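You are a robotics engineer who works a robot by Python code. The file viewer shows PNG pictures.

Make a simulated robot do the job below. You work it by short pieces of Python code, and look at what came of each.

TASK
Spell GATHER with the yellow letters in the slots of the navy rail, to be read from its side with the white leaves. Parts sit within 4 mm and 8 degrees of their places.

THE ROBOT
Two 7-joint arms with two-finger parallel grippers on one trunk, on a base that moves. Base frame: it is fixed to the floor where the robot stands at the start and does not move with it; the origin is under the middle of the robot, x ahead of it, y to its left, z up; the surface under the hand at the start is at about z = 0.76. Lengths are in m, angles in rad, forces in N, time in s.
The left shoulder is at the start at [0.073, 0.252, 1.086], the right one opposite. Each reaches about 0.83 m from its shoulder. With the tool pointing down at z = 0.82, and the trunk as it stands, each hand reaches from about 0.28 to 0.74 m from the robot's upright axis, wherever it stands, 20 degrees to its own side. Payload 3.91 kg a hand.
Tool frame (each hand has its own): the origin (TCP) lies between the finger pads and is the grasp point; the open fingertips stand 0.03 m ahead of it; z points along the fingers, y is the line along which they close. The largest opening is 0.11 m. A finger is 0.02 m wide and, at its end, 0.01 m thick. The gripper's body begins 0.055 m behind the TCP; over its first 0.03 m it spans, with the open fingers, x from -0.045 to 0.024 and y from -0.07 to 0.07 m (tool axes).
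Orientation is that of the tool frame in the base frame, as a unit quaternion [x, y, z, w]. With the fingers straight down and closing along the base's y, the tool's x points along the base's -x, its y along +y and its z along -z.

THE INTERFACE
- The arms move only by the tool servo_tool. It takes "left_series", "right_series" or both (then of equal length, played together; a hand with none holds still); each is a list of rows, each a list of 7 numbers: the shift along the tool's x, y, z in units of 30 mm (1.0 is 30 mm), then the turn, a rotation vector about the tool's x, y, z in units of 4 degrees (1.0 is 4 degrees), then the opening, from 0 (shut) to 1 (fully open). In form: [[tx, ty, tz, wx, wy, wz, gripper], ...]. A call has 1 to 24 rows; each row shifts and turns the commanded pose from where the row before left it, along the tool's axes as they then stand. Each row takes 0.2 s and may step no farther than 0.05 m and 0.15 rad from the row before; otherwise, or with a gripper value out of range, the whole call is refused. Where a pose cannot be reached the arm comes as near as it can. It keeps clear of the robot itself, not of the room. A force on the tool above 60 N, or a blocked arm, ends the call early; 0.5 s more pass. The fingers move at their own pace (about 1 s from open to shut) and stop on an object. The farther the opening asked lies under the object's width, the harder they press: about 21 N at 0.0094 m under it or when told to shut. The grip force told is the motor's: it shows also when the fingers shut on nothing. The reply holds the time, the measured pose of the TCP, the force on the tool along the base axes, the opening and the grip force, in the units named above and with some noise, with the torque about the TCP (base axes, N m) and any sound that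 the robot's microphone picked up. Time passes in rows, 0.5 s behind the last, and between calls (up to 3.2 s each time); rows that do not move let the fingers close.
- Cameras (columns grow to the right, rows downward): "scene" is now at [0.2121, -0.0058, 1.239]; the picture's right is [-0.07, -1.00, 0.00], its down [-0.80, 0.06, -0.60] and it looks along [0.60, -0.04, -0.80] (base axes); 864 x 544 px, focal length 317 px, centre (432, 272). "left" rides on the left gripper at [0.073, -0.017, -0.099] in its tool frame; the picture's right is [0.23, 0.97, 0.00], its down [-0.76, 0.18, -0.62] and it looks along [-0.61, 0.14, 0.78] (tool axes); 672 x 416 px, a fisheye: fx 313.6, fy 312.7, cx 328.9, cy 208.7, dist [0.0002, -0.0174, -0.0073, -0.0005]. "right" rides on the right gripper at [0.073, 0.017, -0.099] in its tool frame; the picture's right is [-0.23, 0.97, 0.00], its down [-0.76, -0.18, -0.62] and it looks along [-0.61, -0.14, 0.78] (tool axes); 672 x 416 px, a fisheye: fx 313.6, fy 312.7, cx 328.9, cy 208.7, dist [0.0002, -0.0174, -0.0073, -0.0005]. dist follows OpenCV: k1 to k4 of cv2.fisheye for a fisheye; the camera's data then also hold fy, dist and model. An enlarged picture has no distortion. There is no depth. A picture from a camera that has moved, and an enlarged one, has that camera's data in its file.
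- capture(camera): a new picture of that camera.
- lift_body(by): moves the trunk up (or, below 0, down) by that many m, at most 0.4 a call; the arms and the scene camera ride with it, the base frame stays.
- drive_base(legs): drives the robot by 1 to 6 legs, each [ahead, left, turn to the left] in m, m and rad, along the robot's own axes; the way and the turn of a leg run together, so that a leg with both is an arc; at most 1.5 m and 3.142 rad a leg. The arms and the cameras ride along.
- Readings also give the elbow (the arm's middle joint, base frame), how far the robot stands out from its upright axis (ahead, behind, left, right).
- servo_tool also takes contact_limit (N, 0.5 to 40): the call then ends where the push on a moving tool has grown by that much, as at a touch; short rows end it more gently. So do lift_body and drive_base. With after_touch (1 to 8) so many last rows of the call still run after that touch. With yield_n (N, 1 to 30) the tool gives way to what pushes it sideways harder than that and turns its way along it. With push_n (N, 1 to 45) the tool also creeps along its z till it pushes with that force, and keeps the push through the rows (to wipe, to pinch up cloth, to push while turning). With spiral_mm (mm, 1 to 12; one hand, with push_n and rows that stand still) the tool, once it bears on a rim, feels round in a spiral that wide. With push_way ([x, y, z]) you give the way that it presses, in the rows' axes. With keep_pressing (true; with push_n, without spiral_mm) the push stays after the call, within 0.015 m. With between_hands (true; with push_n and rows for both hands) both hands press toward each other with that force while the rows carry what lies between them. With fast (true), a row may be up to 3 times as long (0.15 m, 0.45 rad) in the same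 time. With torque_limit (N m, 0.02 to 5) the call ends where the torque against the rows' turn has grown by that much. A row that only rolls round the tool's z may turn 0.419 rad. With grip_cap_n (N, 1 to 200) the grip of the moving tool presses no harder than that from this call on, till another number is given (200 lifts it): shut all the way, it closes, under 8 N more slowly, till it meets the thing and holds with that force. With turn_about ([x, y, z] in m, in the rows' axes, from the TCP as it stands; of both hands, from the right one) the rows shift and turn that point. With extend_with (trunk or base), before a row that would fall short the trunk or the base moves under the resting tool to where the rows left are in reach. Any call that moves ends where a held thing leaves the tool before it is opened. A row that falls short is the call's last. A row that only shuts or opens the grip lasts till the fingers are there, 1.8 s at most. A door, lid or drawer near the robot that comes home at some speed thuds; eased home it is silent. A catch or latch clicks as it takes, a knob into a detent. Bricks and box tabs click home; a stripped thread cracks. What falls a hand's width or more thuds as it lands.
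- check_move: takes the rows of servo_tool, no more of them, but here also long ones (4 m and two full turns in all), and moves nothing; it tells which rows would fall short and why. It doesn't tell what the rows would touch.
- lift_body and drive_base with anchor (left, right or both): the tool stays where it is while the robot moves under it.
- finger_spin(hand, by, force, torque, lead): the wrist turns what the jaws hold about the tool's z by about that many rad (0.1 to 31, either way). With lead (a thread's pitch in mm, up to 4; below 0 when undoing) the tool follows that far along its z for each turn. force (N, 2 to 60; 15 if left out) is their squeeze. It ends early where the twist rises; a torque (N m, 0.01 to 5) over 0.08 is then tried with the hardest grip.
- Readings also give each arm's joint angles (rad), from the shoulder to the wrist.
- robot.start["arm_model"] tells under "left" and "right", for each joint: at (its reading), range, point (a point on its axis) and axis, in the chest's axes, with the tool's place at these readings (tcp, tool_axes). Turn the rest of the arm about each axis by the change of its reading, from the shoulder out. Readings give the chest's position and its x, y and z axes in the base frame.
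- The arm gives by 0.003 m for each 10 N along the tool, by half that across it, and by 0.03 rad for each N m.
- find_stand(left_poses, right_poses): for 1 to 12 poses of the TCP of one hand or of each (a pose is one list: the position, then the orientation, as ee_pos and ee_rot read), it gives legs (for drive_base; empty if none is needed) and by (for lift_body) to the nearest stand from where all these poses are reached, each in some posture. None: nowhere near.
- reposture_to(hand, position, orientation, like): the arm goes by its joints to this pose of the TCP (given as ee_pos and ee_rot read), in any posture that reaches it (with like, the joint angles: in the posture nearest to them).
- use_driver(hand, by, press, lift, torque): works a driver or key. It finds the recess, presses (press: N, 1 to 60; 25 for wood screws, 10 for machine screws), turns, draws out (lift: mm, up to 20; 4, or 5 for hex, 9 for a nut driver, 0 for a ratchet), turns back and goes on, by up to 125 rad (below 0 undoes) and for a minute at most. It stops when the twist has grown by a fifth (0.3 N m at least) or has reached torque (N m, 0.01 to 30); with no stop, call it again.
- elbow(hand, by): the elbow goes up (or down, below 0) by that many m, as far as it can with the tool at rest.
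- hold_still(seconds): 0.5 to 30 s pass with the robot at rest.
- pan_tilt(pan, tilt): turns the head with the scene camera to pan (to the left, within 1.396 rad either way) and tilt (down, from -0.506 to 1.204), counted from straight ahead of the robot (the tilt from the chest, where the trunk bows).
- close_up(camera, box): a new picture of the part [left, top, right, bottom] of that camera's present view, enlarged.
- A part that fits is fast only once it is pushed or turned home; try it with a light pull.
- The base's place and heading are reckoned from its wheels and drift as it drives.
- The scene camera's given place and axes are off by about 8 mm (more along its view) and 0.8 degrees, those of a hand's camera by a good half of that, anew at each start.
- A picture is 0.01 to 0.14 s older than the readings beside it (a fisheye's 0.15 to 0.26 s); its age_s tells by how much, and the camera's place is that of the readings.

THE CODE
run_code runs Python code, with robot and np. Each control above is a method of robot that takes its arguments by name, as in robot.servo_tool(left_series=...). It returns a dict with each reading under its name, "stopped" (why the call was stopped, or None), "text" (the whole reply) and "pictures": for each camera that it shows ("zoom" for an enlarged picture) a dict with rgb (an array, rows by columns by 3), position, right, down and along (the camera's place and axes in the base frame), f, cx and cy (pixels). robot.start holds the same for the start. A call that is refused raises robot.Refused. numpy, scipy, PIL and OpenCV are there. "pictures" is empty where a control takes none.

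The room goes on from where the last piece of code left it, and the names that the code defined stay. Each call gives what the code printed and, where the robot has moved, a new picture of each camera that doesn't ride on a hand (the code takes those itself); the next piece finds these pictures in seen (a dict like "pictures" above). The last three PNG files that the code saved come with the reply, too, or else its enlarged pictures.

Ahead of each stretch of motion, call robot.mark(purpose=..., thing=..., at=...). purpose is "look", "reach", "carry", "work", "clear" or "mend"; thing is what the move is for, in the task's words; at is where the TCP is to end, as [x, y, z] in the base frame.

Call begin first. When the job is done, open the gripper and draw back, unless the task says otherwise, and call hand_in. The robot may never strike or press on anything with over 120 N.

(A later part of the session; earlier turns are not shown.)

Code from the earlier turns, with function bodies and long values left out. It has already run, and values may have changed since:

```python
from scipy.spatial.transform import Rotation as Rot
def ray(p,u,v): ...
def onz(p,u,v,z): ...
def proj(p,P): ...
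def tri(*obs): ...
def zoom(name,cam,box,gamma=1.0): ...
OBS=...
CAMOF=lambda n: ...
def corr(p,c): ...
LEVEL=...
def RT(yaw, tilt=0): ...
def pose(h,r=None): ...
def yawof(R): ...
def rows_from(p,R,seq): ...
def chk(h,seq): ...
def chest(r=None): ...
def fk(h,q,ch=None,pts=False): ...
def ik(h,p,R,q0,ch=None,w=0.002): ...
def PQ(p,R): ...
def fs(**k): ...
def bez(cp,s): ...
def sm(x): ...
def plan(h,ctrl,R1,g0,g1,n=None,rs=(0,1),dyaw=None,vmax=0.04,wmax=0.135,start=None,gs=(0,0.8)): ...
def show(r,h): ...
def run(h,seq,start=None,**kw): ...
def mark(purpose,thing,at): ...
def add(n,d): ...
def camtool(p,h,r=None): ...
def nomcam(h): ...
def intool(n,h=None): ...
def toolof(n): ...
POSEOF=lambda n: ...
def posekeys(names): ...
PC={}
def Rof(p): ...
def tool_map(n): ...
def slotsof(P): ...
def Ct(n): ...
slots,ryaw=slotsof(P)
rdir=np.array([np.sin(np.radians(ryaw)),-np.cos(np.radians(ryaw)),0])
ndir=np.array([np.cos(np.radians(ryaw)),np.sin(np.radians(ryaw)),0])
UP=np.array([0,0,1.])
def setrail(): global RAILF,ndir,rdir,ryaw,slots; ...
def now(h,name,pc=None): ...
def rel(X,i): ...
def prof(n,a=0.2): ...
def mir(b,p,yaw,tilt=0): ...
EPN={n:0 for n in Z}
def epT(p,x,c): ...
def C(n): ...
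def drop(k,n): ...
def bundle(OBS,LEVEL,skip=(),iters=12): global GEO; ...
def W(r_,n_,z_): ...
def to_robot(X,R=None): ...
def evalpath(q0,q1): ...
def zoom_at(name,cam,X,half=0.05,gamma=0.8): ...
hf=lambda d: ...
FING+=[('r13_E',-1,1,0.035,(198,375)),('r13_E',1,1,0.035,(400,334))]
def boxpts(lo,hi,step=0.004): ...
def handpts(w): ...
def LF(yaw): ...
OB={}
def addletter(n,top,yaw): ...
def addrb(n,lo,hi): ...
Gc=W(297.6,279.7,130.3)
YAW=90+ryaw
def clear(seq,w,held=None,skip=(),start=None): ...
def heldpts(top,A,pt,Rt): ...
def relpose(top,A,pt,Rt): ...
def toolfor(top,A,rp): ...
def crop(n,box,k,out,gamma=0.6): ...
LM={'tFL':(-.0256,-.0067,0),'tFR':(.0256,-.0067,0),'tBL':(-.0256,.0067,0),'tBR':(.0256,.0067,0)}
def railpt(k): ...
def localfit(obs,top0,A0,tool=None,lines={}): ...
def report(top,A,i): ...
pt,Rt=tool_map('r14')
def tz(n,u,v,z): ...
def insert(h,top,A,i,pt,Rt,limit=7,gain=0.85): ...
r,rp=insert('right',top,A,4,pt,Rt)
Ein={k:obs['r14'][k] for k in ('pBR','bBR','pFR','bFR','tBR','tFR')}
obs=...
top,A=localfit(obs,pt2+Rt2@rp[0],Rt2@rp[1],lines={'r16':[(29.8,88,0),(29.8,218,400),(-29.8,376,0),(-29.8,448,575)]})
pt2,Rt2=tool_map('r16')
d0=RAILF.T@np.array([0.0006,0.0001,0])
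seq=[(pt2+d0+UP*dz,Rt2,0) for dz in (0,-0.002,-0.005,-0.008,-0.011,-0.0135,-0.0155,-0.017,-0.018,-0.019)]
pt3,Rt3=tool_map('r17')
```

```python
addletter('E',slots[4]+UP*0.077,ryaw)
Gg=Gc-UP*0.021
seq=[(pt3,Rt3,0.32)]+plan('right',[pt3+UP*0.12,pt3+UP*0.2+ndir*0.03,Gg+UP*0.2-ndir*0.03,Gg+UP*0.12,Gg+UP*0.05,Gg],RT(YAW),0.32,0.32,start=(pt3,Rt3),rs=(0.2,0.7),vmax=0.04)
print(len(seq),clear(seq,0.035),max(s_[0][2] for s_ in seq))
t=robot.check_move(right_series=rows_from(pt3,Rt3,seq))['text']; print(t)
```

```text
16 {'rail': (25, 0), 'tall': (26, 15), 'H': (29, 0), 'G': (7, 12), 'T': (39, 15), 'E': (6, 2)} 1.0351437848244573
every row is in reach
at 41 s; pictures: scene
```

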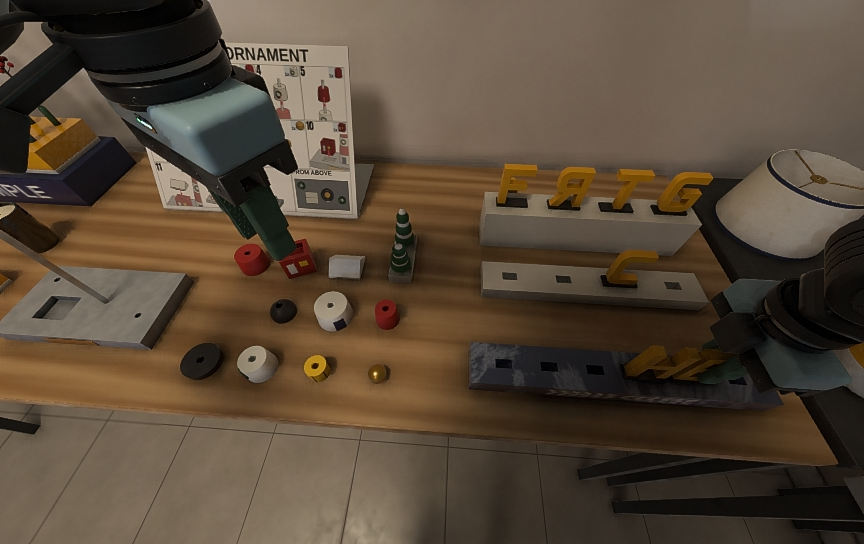

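```python
def plan2(start,pts,R1,g0,g1,rs=(0.15,0.8),dyaw=None,vmax=0.04,wmax=0.14,n=None,gs=(0,0.8),a=0.25):
    """pts: [(point,fillet length before, after)...,(end,)]: straight lines with rounded corners"""
    p,R=start; V=[np.array(p)]+[np.array(x[0],float) for x in pts]; d=[V[0]]
    for i,x in enumerate(pts[:-1]):
        u=V[i]-V[i+1];w=V[i+2]-V[i+1]
        d+=list(bez([V[i+1]+u/np.linalg.norm(u)*x[1],V[i+1],V[i+1]+w/np.linalg.norm(w)*x[2]],np.linspace(0,1,60)))
    d=np.array(d+[V[-1]]); L=np.r_[0,np.cumsum(np.linalg.norm(np.diff(d,axis=0),axis=1)+1e-9)]
    if dyaw is None: dyaw=(yawof(R1)-yawof(R)+180)%360-180
    else: dyaw=dyaw+((yawof(R1)-yawof(R)-dyaw+180)%360-180)
    Rz=lambda a_:Rot.from_euler('z',a_,degrees=True).as_matrix()
    rest=Rot.from_matrix((Rz(dyaw)@R).T@R1).as_rotvec()
    for m in ([n] if n else range(2,80)):
        seq=[]
        for x in prof(m,a):
            k=np.clip((x-rs[0])/(rs[1]-rs[0]),0,1)
            seq.append((np.array([np.interp(x*L[-1],L,d[:,j]) for j in range(3)]),Rz(dyaw*k)@R@Rot.from_rotvec(rest*k).as_matrix(),g0+(g1-g0)*np.clip((x-gs[0])/(gs[1]-gs[0]),0,1)))
        rw=np.array(rows_from(p,R,seq))
        if np.linalg.norm(rw[:,:3],axis=1).max()*0.03<=vmax and np.linalg.norm(rw[:,3:6],axis=1).max()*np.radians(4)<=wmax: break
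    return seq
def release(h,pt,Rt,thing,g=0.38,rise=0.062):
    seq=[(pt,Rt,g)]+[(pt+UP*rise*f,Rt,g) for f in (0.15,0.45,0.8,1.0)]
    mark('clear',thing,to_robot(pt+UP*rise)); run(h,seq,start=(pt,Rt)); return pt+UP*rise,Rt
st=(pt3+UP*0.062,Rt3)
seq=plan2(st,[(st[0]*[1,1,0]+UP*0.985+ndir*0.02,0.06,0.10),(Gg*[1,1,0]+UP*1.01,0.10,0.05),(Gg,)],RT(YAW),0.38,0.38)
print(len(seq),clear(seq,0.042,start=st))
t=robot.check_move(right_series=rows_from(pt3,Rt3,[(*st,0.38)]+seq))['text']; print(t)
if 'every row' in t:
    release('right',pt3,Rt3,'letter E')
    mark('reach','letter G',to_robot(Gg))
    r=run('right',seq,start=st)
    zoom('r18','right',[210,20,470,280],0.7); EPN['r18']=1
    zoom_at('s18','scene',Gc-UP*0.04,0.07,0.65)
```

```text
14 {'tall': (26, 13), 'H': (34, 0), 'G': (14, 11), 'T': (39, 13), 'E': (19, 0)}
every row is in reach
t 43.4 stopped None | pos [ 0.3566 -0.1517  0.9089] yaw 81.49 z-axis [-0.0002 -0.0028 -1.    ] | F [0.5, 0.4, -0.3] T [0.02, 0.02, 0.0] w 0.0419 grip 0.1 | q [2.011, 1.499, -1.426, 2.363, 1.597, -1.614, -0.56] elbow [0.1338, -0.3658, 1.0845] chest [0.0644, 0.2173, 1.0966]
t 46.6 stopped None | pos [ 0.628  -0.2342  0.9002] yaw 81.40 z-axis [ 0.0072  0.0009 -1.    ] | F [-0.2, 0.4, 0.4] T [0.01, 0.01, 0.03] w 0.0419 grip 0.0 | q [2.046, 0.859, -1.429, 1.075, 1.491, -1.628, -1.215] elbow [0.3229, -0.2634, 1.0754] chest [0.0652, 0.2181, 1.0958]
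at 47 s; pictures: scene, r18.png, s18.png
```

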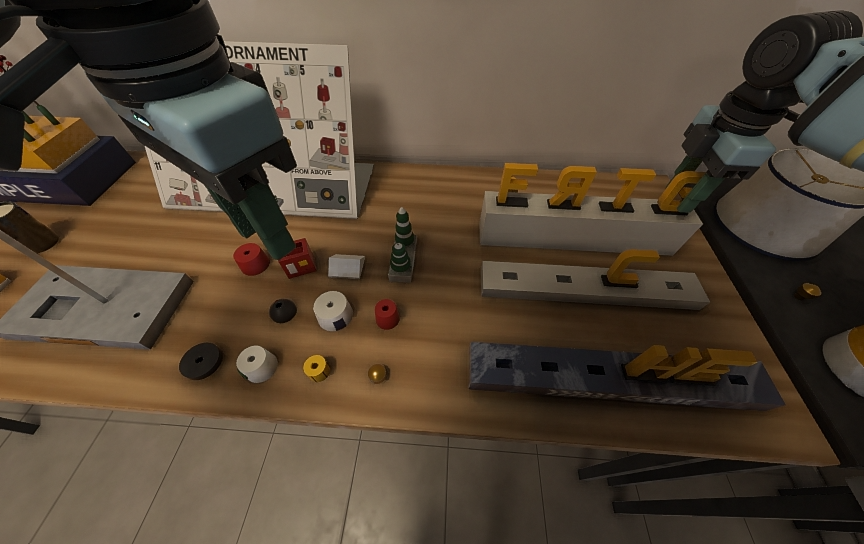

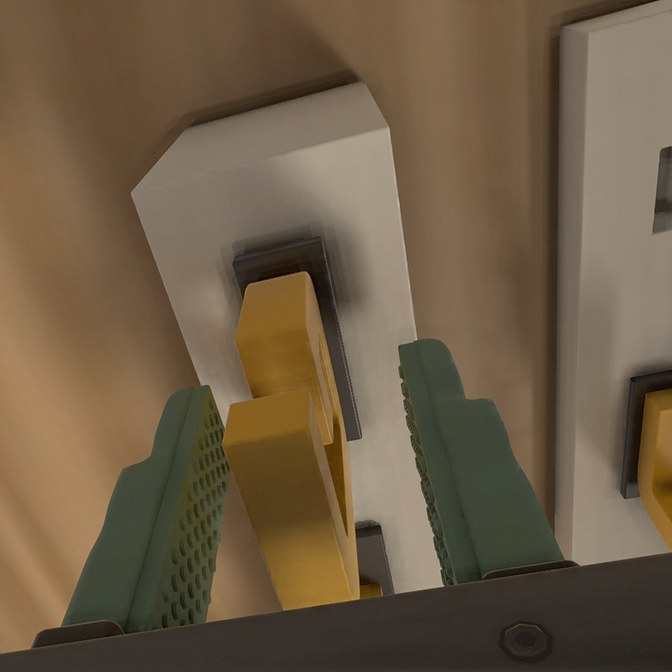

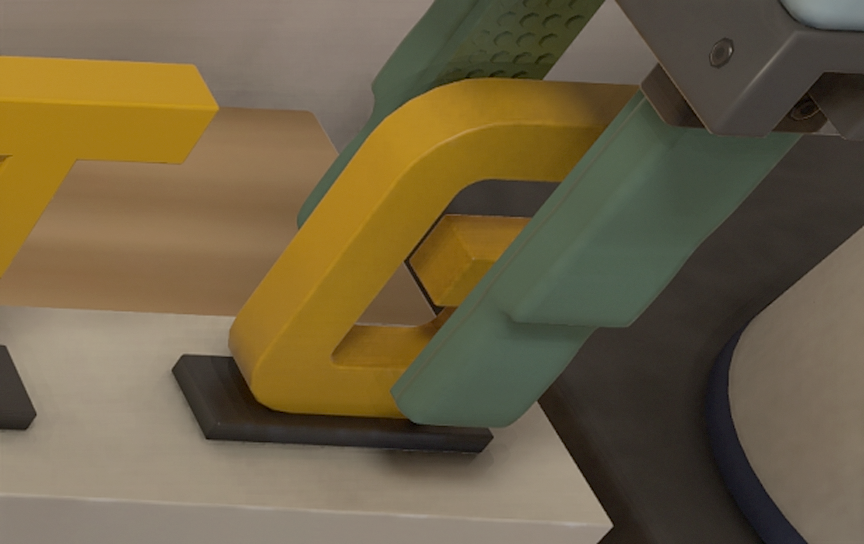

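```python
add('r18',{'G_tBR':(223,446),'G_tFR':(308,431),'G_pFR':(324,239),'G_pFL':(357,439),'tallFR':(389,126),'tallFRb':(362,81),'lowBR':(586,33)})
FING+=[('r18',-1,1,0.0419,(208,385)),('r18',1,1,0.0419,(399,346))]
P=bundle(OBS,LEVEL); setrail()
pt,Rt=tool_map('r18'); print(pt,yawof(Rt),Rt[:,2],ryaw)
for k in P:
    if k[0]=='G': print(k,rel(P[k],0),'in tool',1000*Rt.T@(P[k]-pt))
print([np.round(tz('r18',*p_),1)[:2].tolist() for p_ in [(223,446,-.021),(308,431,-.021),(233,261,.0523),(324,239,.0523),(357,439,.0523)]])
```

```text
{'scene': array([-0.0061, -0.01  ,  0.0174, -0.0078,  0.0016, -0.004 ]), 'left': array([-0.002 , -0.0021, -0.0012, -0.0008, -0.0039,  0.0096]), 'right': array([-0.0012,  0.0023, -0.0046,  0.005 , -0.002 , -0.0087])} [ 0.0094  0.0011  0.0299  0.0228  0.0464  0.0255 -0.064 ] {0: array([0., 0., 0.]), 1: array([ 0.0015,  0.0025, -0.0043])} cost 141.6653700118974 4
('left', array([0.3596, 0.2169, 1.025 ])) [ 0.0012  0.0007 -0.0016 -0.0003 -0.0003  0.0012]
('left', array([0.3941, 0.2216, 0.8412])) [-0.0003  0.0005 -0.0007  0.0001 -0.      0.0002]
('left', array([ 0.3929, -0.0367,  0.9856])) [ 0.      0.0004 -0.0002  0.0007  0.0017  0.001 ]
('left', array([0.4213, 0.054 , 1.2171])) [-0.0004 -0.0005  0.0003 -0.0002 -0.0007 -0.0002]
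('right', array([ 0.3624, -0.1162,  1.2043])) [-0.0015 -0.0009  0.001  -0.0003 -0.0026 -0.001 ]
('right', array([ 0.4023, -0.0634,  1.0637])) [-0.0005 -0.0008 -0.0005  0.0005  0.0006  0.001 ]
('right', array([ 0.4024, -0.0657,  0.932 ])) [ 0.0007  0.002   0.0007 -0.0002  0.0008 -0.0006]
('right', array([ 0.5993, -0.3031,  1.0002])) [-0.0005  0.0004 -0.0004  0.0007  0.0006 -0.0006]
('right', array([ 0.3548, -0.3349,  1.2051])) [-0.0006 -0.0017  0.0009 -0.0006  0.     -0.0015]
('scene', array([0.2211, 0.2113, 1.2375])) [-0.0001  0.0002 -0.0002  0.0003 -0.0002  0.0006]
('scene', array([0.2213, 0.2111, 1.2371])) [-0.0001  0.0001  0.0001  0.0001 -0.0003  0.0004]
('scene', array([ 0.2119, -0.0058,  1.2395])) [ 0.0001 -0.0003  0.0003 -0.0003  0.0003 -0.0005]
('scene', array([ 0.2122, -0.0058,  1.2386])) [ 0.0001  0.0001 -0.     -0.0002  0.0001 -0.0001]
('scene', array([ 0.2121, -0.0058,  1.239 ])) [ 0.0001 -0.0002 -0.0002  0.      0.0001 -0.0004]
  big railFR r_low [3.6103 0.1627]
  big h_u1 l3_H [ 4.0898 -0.971 ]
  big G_pFR s_TG [0.2569 3.9081]
  big G_pFR r18 [-2.6231  2.4381]
[ 0.6272 -0.2338  0.9021] 81.33912131649457 [ 0.0046  0.0022 -1.    ] -8.425777547995162
G_tFR [320.4585 273.1401 130.0586] in tool [ 22.3549   4.6481 -19.5537]
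G_tBR [320.9028 286.5258 130.2543] in tool [ 22.7439  -8.74   -19.6942]
G_pFR [325.7486 269.0567  57.3629] in tool [27.8701  9.016  53.1087]
G_pFL [269.8691 270.1703  57.0405] in tool [-28.0123   8.133   53.5951]
[[23.5, -8.4], [23.2, 4.8], [28.3, -12.2], [28.5, 9.8], [-27.1, 7.8]]
at 47 s; pictures: none, as the robot has not moved
```

```python
Gtop=(P['G_pFR']+P['G_pFL'])/2+ndir*0.0104; Gtop[2]=P['G_tFR'][2]
pg=pt+Rt[:,1]*(-0.0016)
rp=relpose(Gtop,LF(ryaw),pg,Rt); print(rp[0]); rp=(rp[0]*[1,0,1],np.diag([1.,-1,-1]))
hv,Rh=toolfor(slots[0]+UP*(0.093+0.006),LF(ryaw),rp)
seq=[(pg,Rt,0.3),(pg,Rt,0)]+plan2((pg,Rt),[(pg*[1,1,0]+UP*0.995,0.06,0.08),(hv*[1,1,0]+UP*0.975,0.12,0.07),(hv,)],Rh,0,0,vmax=0.038,a=0.3)
held=heldpts(Gtop,LF(ryaw),pg,Rt)
print(len(seq),clear(seq[5:],0.014,held,skip=('G',)),[np.round(1000*RAILF@(s_[0]-pg),1).tolist() for s_ in seq[2:7]])
t=robot.check_move(right_series=rows_from(pt,Rt,seq))['text']; print(t)
```

```text
[-0.0003 -0.0005 -0.0195]
22 {'rail': (6, 16), 'T': (15, 1)} [[0.0, 0.0, 5.1], [0.0, 0.0, 17.4], [-0.0, -0.0, 35.9], [-3.8, -3.6, 59.3], [-18.5, -17.4, 80.2]]
every row is in reach
at 47 s; pictures: scene
```

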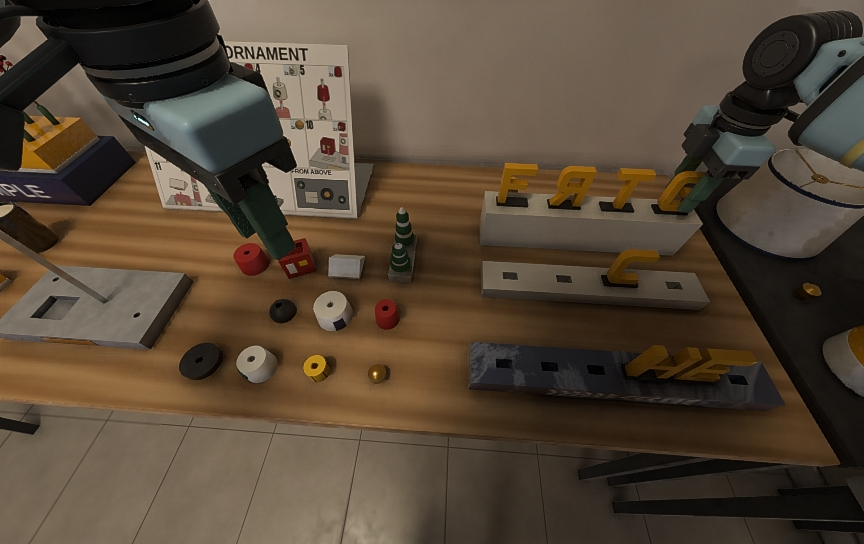

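```python
mark('carry','letter G',to_robot(hv-UP*0.021))
r=run('right',seq,start=(pt,Rt)); del OB['G']
zoom('r19','right',[210,20,470,280],0.7); EPN['r19']=1
zoom_at('s19','scene',slots[0]+UP*0.03+rdir*0.02,0.06,0.65)
zoom_at('l19','left',slots[0]+UP*0.03,0.06,0.7)
pt,Rt=tool_map('r19'); report(pt+Rt@rp[0],Rt@rp[1],0)
```

```text
t 51.6 stopped None | pos [0.3951 0.0992 0.8724] yaw 81.49 z-axis [ 0.  0. -1.] | F [0.1, 0.7, -0.9] T [0.02, -0.04, 0.02] w 0.0138 grip 20.7 | q [1.984, 0.628, -1.52, 2.204, 1.478, -1.613, 0.148] elbow [0.3653, -0.2027, 1.0493] chest [0.0638, 0.2164, 1.0955]
top [ 0.3744  0.4893 99.2361] plate [ 0.488   0.3995 22.2362] peg [0.5116 0.3809 6.2363] rot(r,n,z) deg [-0.0667 -0.0846 -0.1911]
at 52 s; pictures: scene, r19.png, s19.png, l19.png
```

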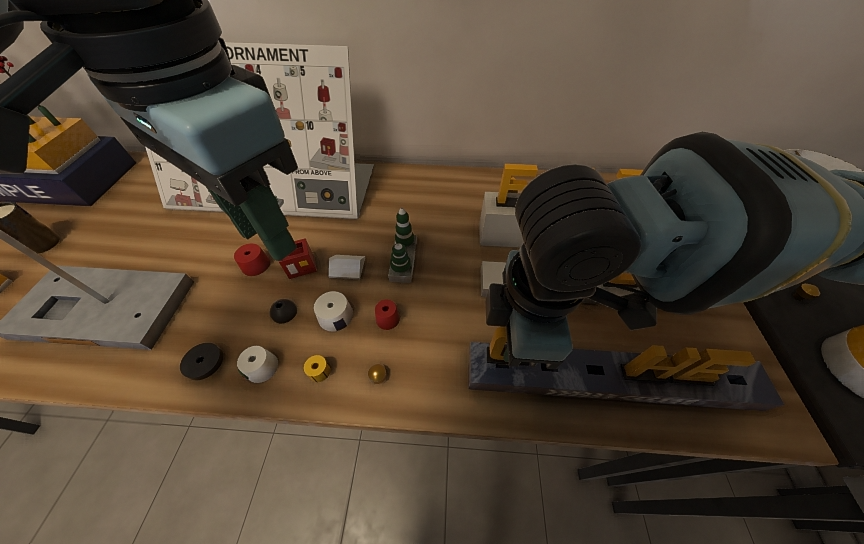

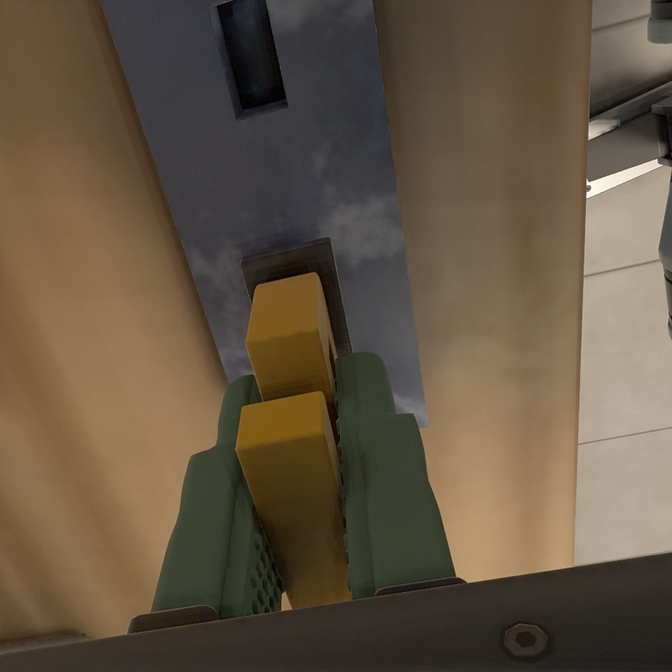

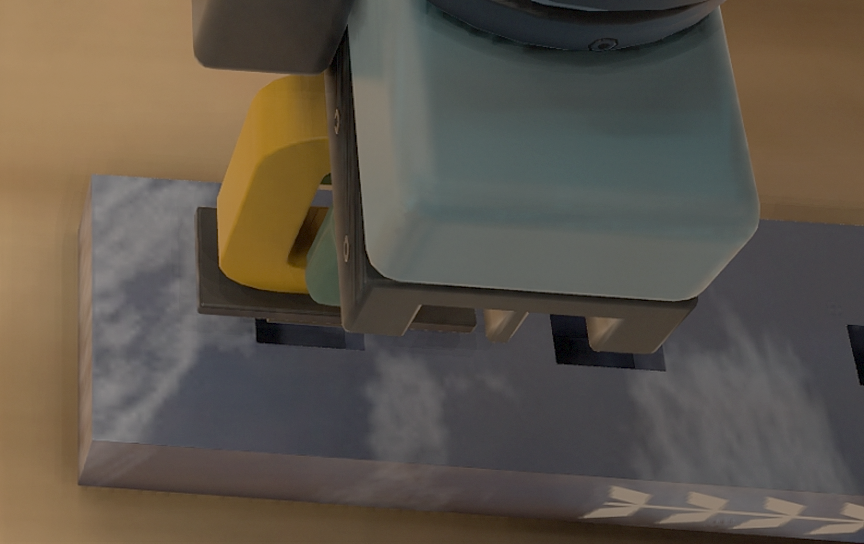

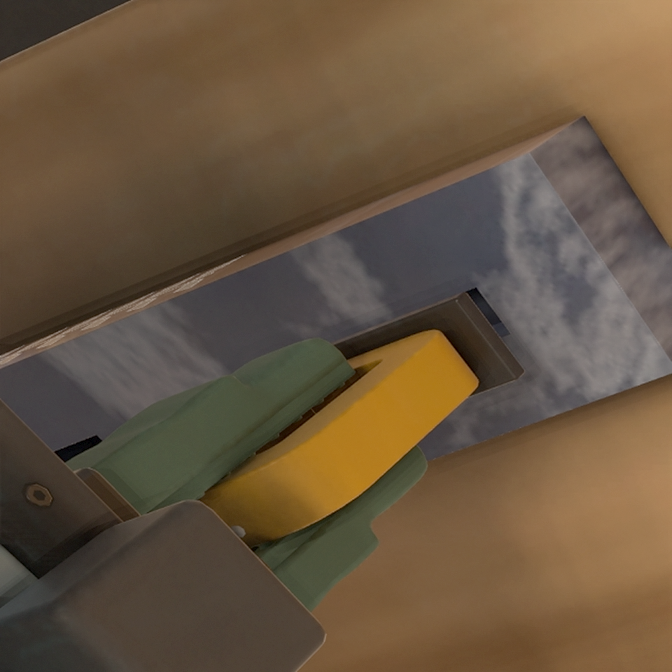

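```python
LM['gBR']=(.0228,.0067,0);LM['gFR']=(.0228,-.0067,0)
obs={'r19':{'s1BR':(209,7),'s1FL':(288,107),'s1BL':(237,120),'pBR':(240,263),'bBR':(243,257),'pFR':(331,240),'bFR':(330,237),'railFL':(428,426),'gBR':(236,448),'gFR':(324,433)},
 's19':{'railBL':(91,176),'railFL':(93,440),'s0FL':(256,343),'s0FR':(365,349),'s1FL':(556,364),'s1FR':(666,371),'pBL':(199,207),'pFL':(201,305),'bFL':(198,313),'bFR':(472,332),'pFR':(476,325)},
 'l19':{'railFL':(531,151),'railFLb':(584,117),'s0FL':(476,287),'s0BL':(510,334),'bFL':(465,292),'pFL':(455,298),'bBL':(524,372),'pBL':(514,380)}}
top,A=localfit(obs,pt+Rt@rp[0],Rt@rp[1],lines={'r19':[(29.8,102,0),(-29.8,372,0)]})
report(top,A,0); pt,Rt=tool_map('r19'); print(relpose(top,A,pt,Rt))
crop('s19',(180,190,500,370),3,'c2.png');crop('r19',(200,220,400,460),4,'c1.png')
```

```text
r19 s1BR [-0.6 -1.4];   r19 s1FL [0.5 0.1];   r19 s1BL [0.8 0.7];   r19 pBR [ 0.8 -0.6];   r19 bBR [-0.9  0.4];   r19 pFR [-0.   1.4];   r19 bFR [ 0.6 -0.3];   r19 railFL [-0.3  0.2];   r19 gBR [0.4 0.7];   r19 gFR [-0.3 -0.9];  line r19 -0.11;  line r19 -0.07;
   cam shift [ 0.0006  0.0021 -0.0014 -0.0002 -0.0001 -0.0002]
   s19 railBL [ 1.4 -0.5];   s19 railFL [-0.5  0.4];   s19 s0FL [-0.6 -0.2];   s19 s0FR [-0.6  1.3];   s19 s1FL [-1.1 -0.5];   s19 s1FR [-0.8  0. ];   s19 pBL [-1.4 -1.3];   s19 pFL [-0.1  0.7];   s19 bFL [ 0.2 -0.7];   s19 bFR [1.4 0.2];   s19 pFR [2.  0.6];
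   cam shift [-0.0001 -0.0002 -0.0011  0.0001 -0.0003  0.0009]
   l19 railFL [-1.6  1.9];   l19 railFLb [-0.1 -1.8];   l19 s0FL [-0.1  1. ];   l19 s0BL [-0.1 -0.5];   l19 bFL [-1.6 -0.1];   l19 pFL [ 0.7 -0. ];   l19 bBL [-0.2  0.4];   l19 pBL [ 2.9 -1.1];
   cam shift [-0.001  -0.0006 -0.0005  0.001  -0.0004 -0.0009]
top [  0.1678  -0.3482 104.275 ] plate [-0.1028 -0.4157 27.2755] peg [-0.159  -0.4298 11.2756] rot(r,n,z) deg [-0.0505  0.2013 -0.1403]
(array([ 0.0003,  0.0005, -0.0221]), array([[ 1.    , -0.0008,  0.0049],
       [-0.0008, -1.    , -0.    ],
       [ 0.0049,  0.    , -1.    ]]))
at 52 s; pictures: c2.png, c1.png
```

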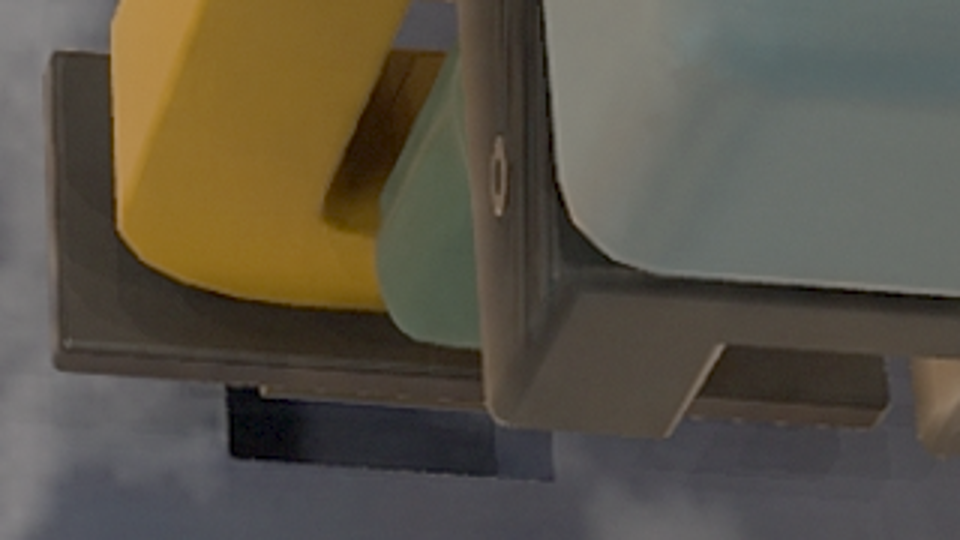

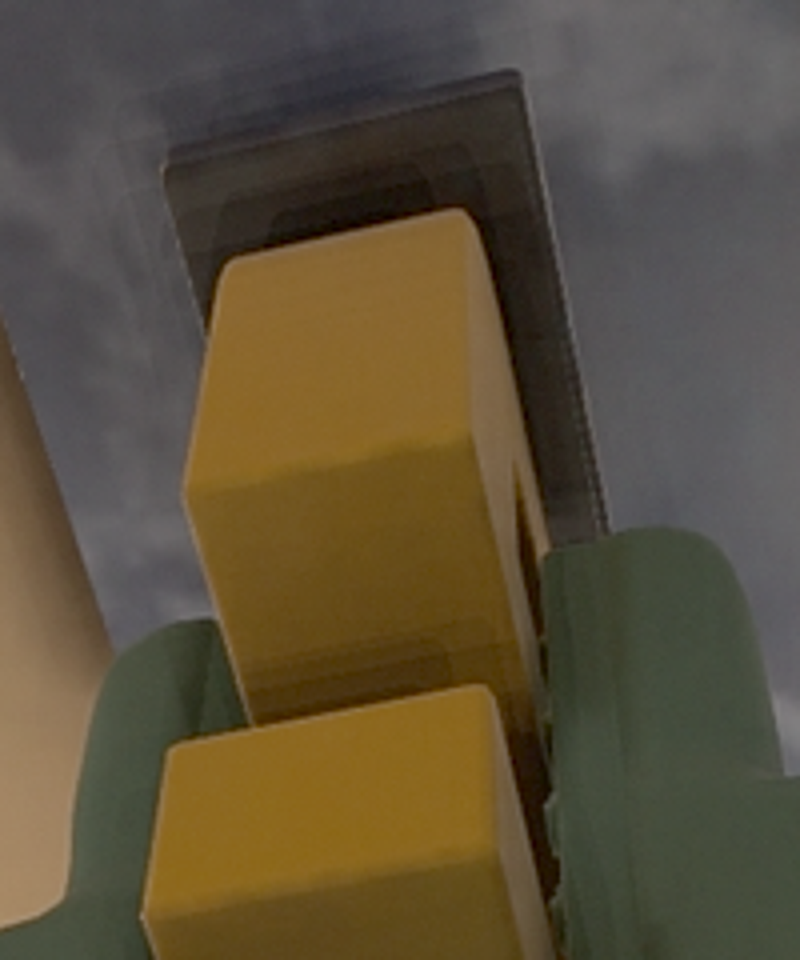

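```python
def insert(h,top,A,i,pt,Rt,limit=8,gain=0.6,extra=(0,0)):
    rp=relpose(top,A,pt,Rt); peg=top-A[:,2]*0.093; e=rel(peg,i)/1000
    w=Rot.from_matrix(LF(ryaw)@A.T).as_rotvec(); dR=Rot.from_rotvec(w if np.linalg.norm(w)>np.radians(0.6) else 0*w).as_matrix()
    R2=dR@Rt; pegt=Rt.T@(peg-pt); base=peg-RAILF.T@np.array([e[0]*gain-extra[0],e[1]*gain-extra[1],0])
    zs=[e[2]-min(0.002,max(e[2],0)/3)]; zs+=[z for z in (0.009,0.005,0.002,-0.001,-0.004,-0.008,-0.012,-0.015,-0.0175,-0.019,-0.0205,-0.022) if z<=zs[0]-0.0015]
    seq=[(base+UP*(z-e[2])-R2@pegt,R2,0) for z in zs]
    r=run(h,seq,start=(pt,Rt),contact_limit=limit); return r,rp
r,rp=insert('right',top,A,0,pt,Rt)
zoom('r20','right',[210,20,470,280],0.7); EPN['r20']=1; PC['r20']=PC['r19']
zoom_at('s20','scene',slots[0]+UP*0.03+rdir*0.02,0.06,0.65); PC['s20']=PC['s19']
zoom_at('l20','left',slots[0]+UP*0.03,0.06,0.7); PC['l20']=PC['l19']
pt2,Rt2=tool_map('r20'); report(pt2+Rt2@rp[0],Rt2@rp[1],0)
```

```text
t 54.1 stopped stopped in row 10 (right hand): the force on the tool changed by as much as was asked; the commanded pose now lies on the row's line, as far along as the tool got | pos [0.3959 0.0999 0.8466] yaw 81.49 z-axis [ 0.  0. -1.] | F [-0.1, -0.3, 0.5] T [0.02, 0.0, 0.01] w 0.0138 grip 20.8 | q [1.936, 0.63, -1.552, 2.196, 1.412, -1.585, 0.138] elbow [0.3624, -0.2081, 1.037] chest [0.0636, 0.2164, 1.0955]
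top [-0.1658 -0.0978 80.5636] plate [-0.7132 -0.0434  3.5655] peg [ -0.8269  -0.0321 -12.4341] rot(r,n,z) deg [ 0.0395  0.4074 -0.2557]
at 54 s; pictures: scene, r20.png, s20.png, l20.png
```

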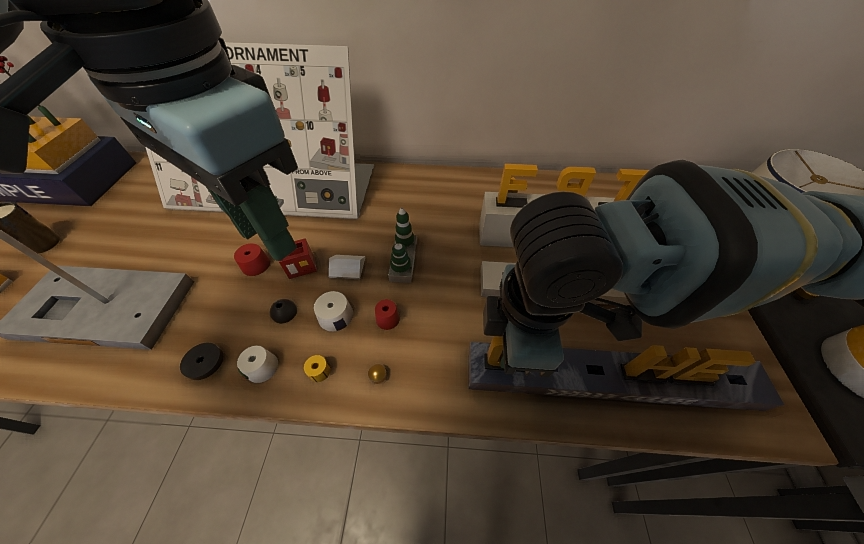

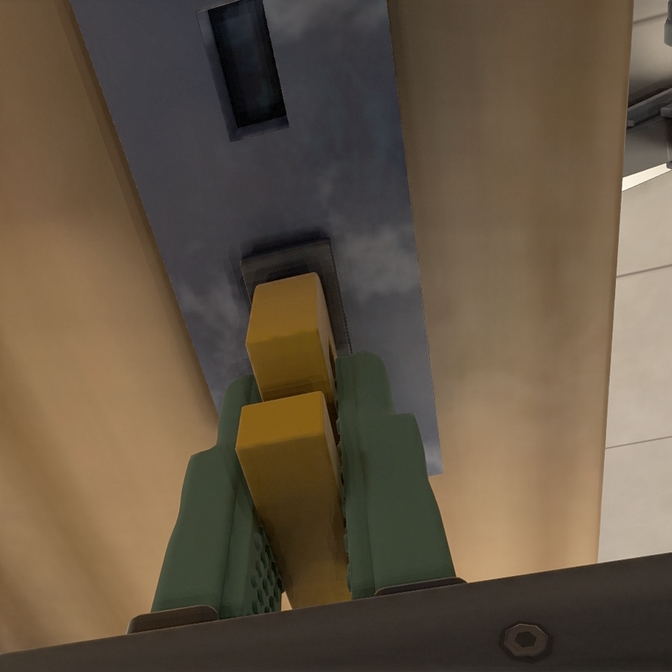

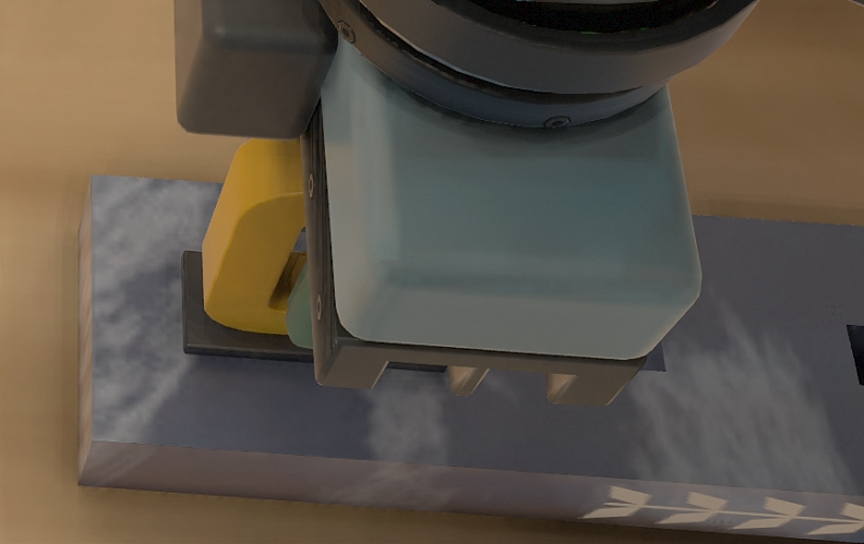

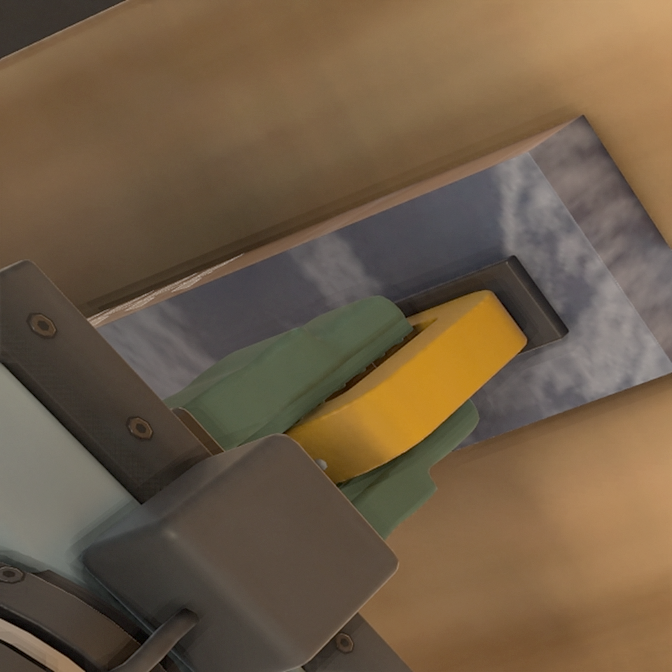

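```python
Gin={k:obs['r19'][k] for k in ('pBR','bBR','pFR','bFR','gBR','gFR')}
obs2={'r20':{'s1BR':(197,11),'s1FL':(289,126),'s1BL':(230,141),'railFL':(442,473),**Gin},
 's20':{'railBL':(91,176),'railFL':(93,440),'s1FR':(666,371),'pBL':(184,251),'pFL':(186,345),'bFL':(183,352)},
 'l20':{'railFL':(530,150),'railFLb':(583,116),'bFL':(514,255),'pFL':(506,261),'bBL':(569,330),'pBL':(560,338)}}
top,A=localfit(obs2,pt2+Rt2@rp[0],Rt2@rp[1]); report(top,A,0)
pt3,Rt3=tool_map('r20'); print(pt3)
addletter('G',slots[0]+UP*0.077,ryaw)
Tc=np.mean([P[k] for k in ('T_tFL','T_tFR','T_tBL','T_tBR')],0); Tg=Tc-UP*0.020
st=(pt3+UP*0.062,Rt3)
seq=plan2(st,[(st[0]*[1,1,0]+UP*0.975+ndir*0.02,0.055,0.10),(Tg*[1,1,0]+UP*1.01,0.10,0.05),(Tg,)],RT(YAW),0.38,0.38)
print(len(seq),clear(seq,0.042,start=st))
t=robot.check_move(right_series=rows_from(pt3,Rt3,[(*st,0.38)]+seq))['text']; print(t)
```

```text
r20 s1BR [-1.  -0.2];   r20 s1FL [-0.2  0.2];   r20 s1BL [0.9 0.6];   r20 railFL [ 0.5 -1.2];   r20 pBR [ 0.7 -0.8];   r20 bBR [-1.   0.1];   r20 pFR [-0.   1.4];   r20 bFR [ 0.6 -0.4];   r20 gBR [0.2 0.7];   r20 gFR [-0.4 -0.8];
   cam shift [-0.0005 -0.002   0.001   0.0005  0.0003 -0.0006]
   s20 railBL [ 1.2 -0.7];   s20 railFL [-0.7  0.3];   s20 s1FR [-0.6 -0.2];   s20 pBL [-0.4 -1.2];   s20 pFL [0.  1.4];   s20 bFL [0.5 0.4];
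   cam shift [0.0001 0.0002 0.0003 0.0002 0.     0.0002]
   l20 railFL [-0.8  1.5];   l20 railFLb [ 0.6 -2.1];   l20 bFL [-0.8 -0.2];   l20 pFL [ 0.3 -0.8];   l20 bBL [-1.  2.];   l20 pBL [ 1.8 -0.2];
   cam shift [ 0.0006  0.0007 -0.001   0.0003  0.0001 -0.0001]
top [ 0.963   0.2095 78.5689] plate [0.466  0.2586 1.5705] peg [  0.3628   0.2688 -14.4292] rot(r,n,z) deg [ 0.0355  0.3699 -0.3266]
[0.3965 0.1012 0.8479]
15 {'tall': (27, 14), 'T': (14, 12), 'G': (19, 0)}
every row is in reach
at 54 s; pictures: scene
```

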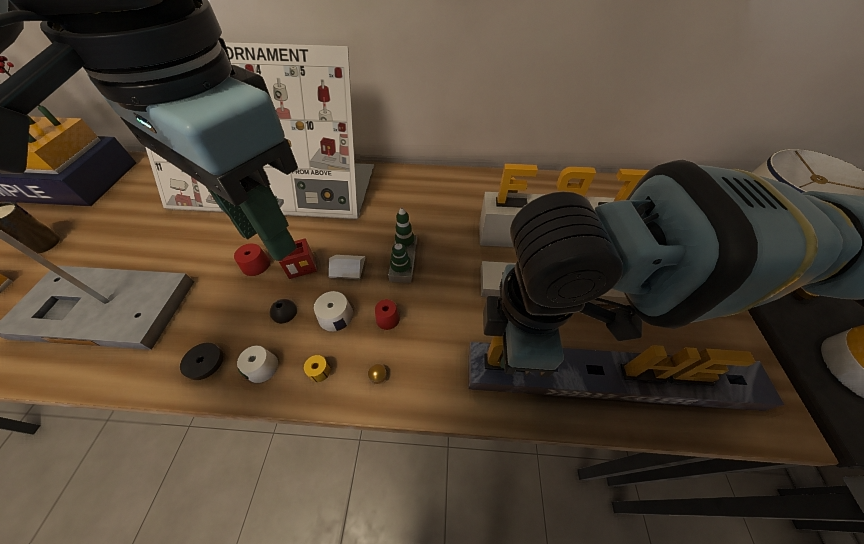

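```python
release('right',pt3,Rt3,'letter G')
mark('reach','letter T',to_robot(Tg))
r=run('right',seq,start=st)
zoom('r21','right',[210,20,470,280],0.7); EPN['r21']=1
zoom_at('s21','scene',Tc-UP*0.04,0.07,0.65)
```

```text
t 56.0 stopped None | pos [0.393  0.101  0.9099] yaw 81.97 z-axis [ 0.  0. -1.] | F [-0.8, -0.3, 0.5] T [-0.01, 0.04, 0.01] w 0.0421 grip 0.0 | q [2.033, 0.623, -1.447, 2.213, 1.573, -1.67, 0.154] elbow [0.3698, -0.2045, 1.0692] chest [0.0638, 0.2165, 1.0955]
t 59.5 stopped None | pos [ 0.6444 -0.143   0.8993] yaw 82.13 z-axis [-0.0028  0.0002 -1.    ] | F [0.0, -0.3, 0.2] T [0.0, 0.0, 0.01] w 0.0421 grip 0.1 | q [2.04, 0.721, -1.421, 1.124, 1.482, -1.646, -1.038] elbow [0.3524, -0.2322, 1.0701] chest [0.0648, 0.2179, 1.0951]
at 59 s; pictures: scene, r21.png, s21.png
```

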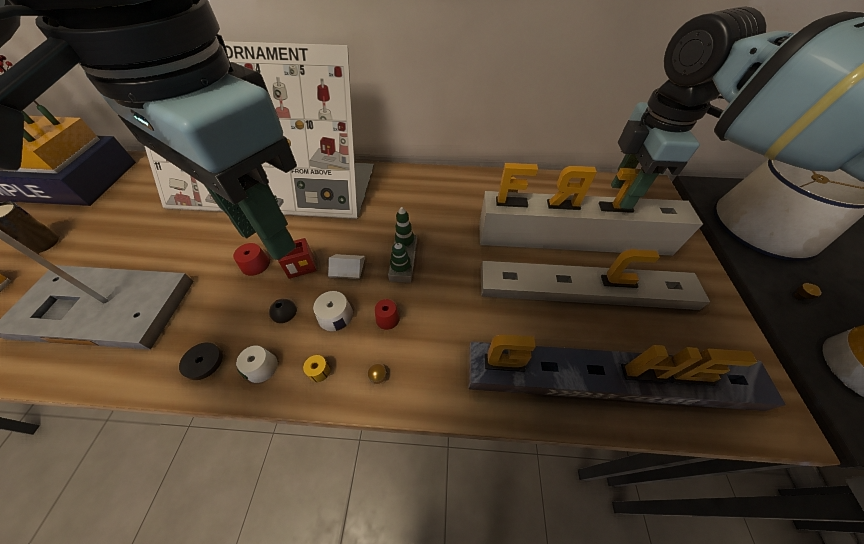

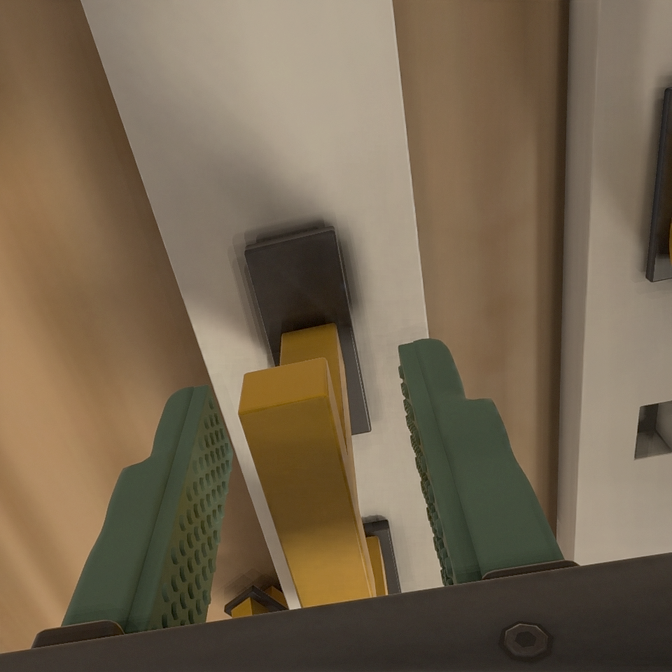

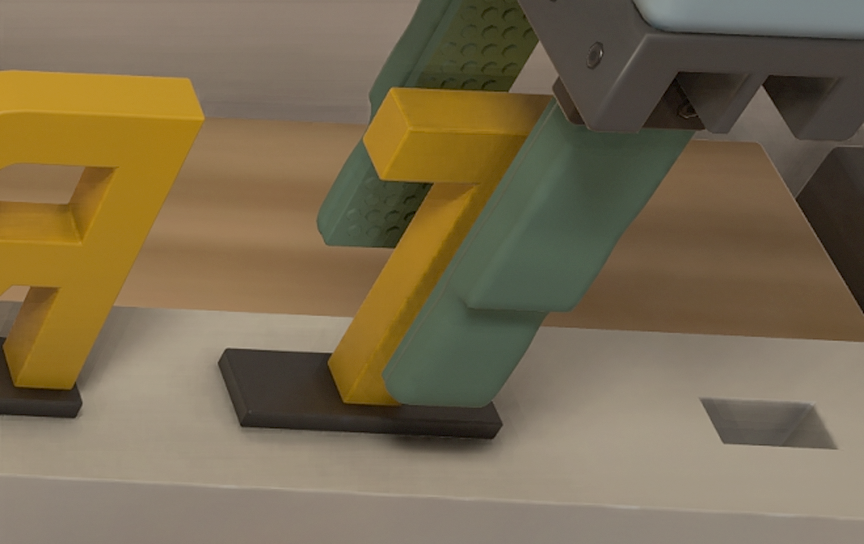

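```python
v=np.array([tz('r21',*p_) for p_ in [(239,412,-.0215),(327,396,-.0215),(245,249,.0518),(335,229,.0518),(370,432,.0518)]]); print(np.round(v,1))
pt,Rt=tool_map('r21'); print(1000*Rt.T@(Tc-pt))
dy=np.mean(v[:4,1])/1000; dx=(v[3,0]+v[4,0])/2000; print(dx,dy)
pg=pt+Rt[:,1]*dy*0.8
rp=(np.array([dx,0,-0.0215]),np.diag([1.,-1,-1])); Ttop=pg+Rt@rp[0]
hv,Rh=toolfor(slots[2]+UP*(0.093+0.007),LF(ryaw),rp)
seq=[(pg,Rt,0.3),(pg,Rt,0)]+plan2((pg,Rt),[(pg*[1,1,0]+UP*0.995,0.06,0.08),(hv*[1,1,0]+UP*0.995-rdir*0.012,0.12,0.06),(hv+UP*0.02-rdir*0.002,0.01,0.01),(hv,)],Rh,0,0,vmax=0.036,a=0.3)
held=heldpts(Ttop,Rt@rp[1],pg,Rt)
print(len(seq),clear(seq[5:],0.014,held,skip=('T',)),[np.round(1000*RAILF@(s_[0]-hv),1).tolist() for s_ in seq[-7:]])
t=robot.check_move(right_series=rows_from(pt,Rt,seq))['text']; print(t)
```

```text
[[ 28.9  -4.2 -21.5]
 [ 28.7   8.8 -21.5]
 [ 30.5  -8.6  51.8]
 [ 30.3  12.7  51.8]
 [-25.3  11.8  51.8]]
[ -0.9672   2.0685 -20.6696]
0.002472242176031232 0.002158007866332271
20 {'rail': (7, 14), 'H': (10, 14), 'R': (34, 1)} [[-0.5, 30.8, 111.2], [-6.7, 5.8, 89.1], [-5.8, -0.0, 60.3], [-3.5, -0.0, 36.0], [-1.7, -0.0, 17.4], [-0.5, 0.0, 5.1], [0.0, 0.0, 0.0]]
every row is in reach
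at 59 s; pictures: scene
```

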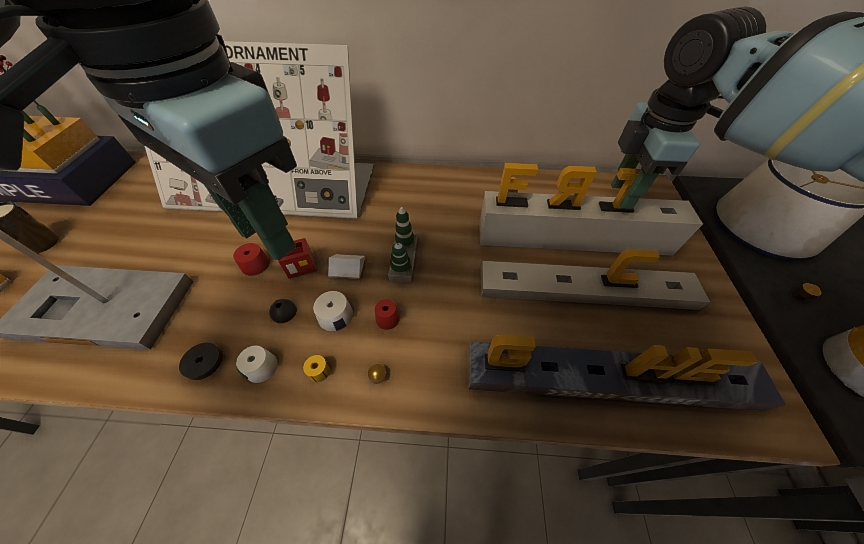

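```python
rp=(np.array([0.001,0,-0.020]),np.diag([1.,-1,-1])); Ttop=pg+Rt@rp[0]
hv,Rh=toolfor(slots[2]+UP*(0.093+0.007),LF(ryaw),rp)
seq=[(pg,Rt,0.3),(pg,Rt,0)]+plan2((pg,Rt),[(pg*[1,1,0]+UP*0.995,0.06,0.08),(hv*[1,1,0]+UP*0.995-rdir*0.014,0.12,0.06),(hv+UP*0.02-rdir*0.002,0.01,0.01),(hv,)],Rh,0,0,vmax=0.036,a=0.3)
mark('carry','letter T',to_robot(hv-UP*0.022))
r=run('right',seq,start=(pt,Rt)); del OB['T']
zoom('r22','right',[210,20,470,280],0.7); EPN['r22']=1
zoom_at('s22','scene',slots[2]+UP*0.025,0.055,0.6)
zoom_at('l22','left',slots[2]+UP*0.03,0.06,0.7)
pt,Rt=tool_map('r22'); report(pt+Rt@rp[0],Rt@rp[1],2)
```

```text
t 63.9 stopped None | pos [ 0.3755 -0.0242  0.8712] yaw 82.13 z-axis [-0.0028  0.0002 -1.    ] | F [1.5, -1.1, -0.6] T [-0.01, 0.03, -0.01] w 0.0137 grip 20.8 | q [1.937, 1.066, -1.471, 2.374, 1.48, -1.595, -0.133] elbow [0.2639, -0.3129, 1.0559] chest [0.0657, 0.2175, 1.0957]
top [ -0.7112  -0.916  100.0118] plate [-0.7832 -1.2633 23.0126] peg [-0.7982 -1.3354  7.0128] rot(r,n,z) deg [-0.2583  0.0542  0.2644]
at 64 s; pictures: scene, r22.png, s22.png, l22.png
```

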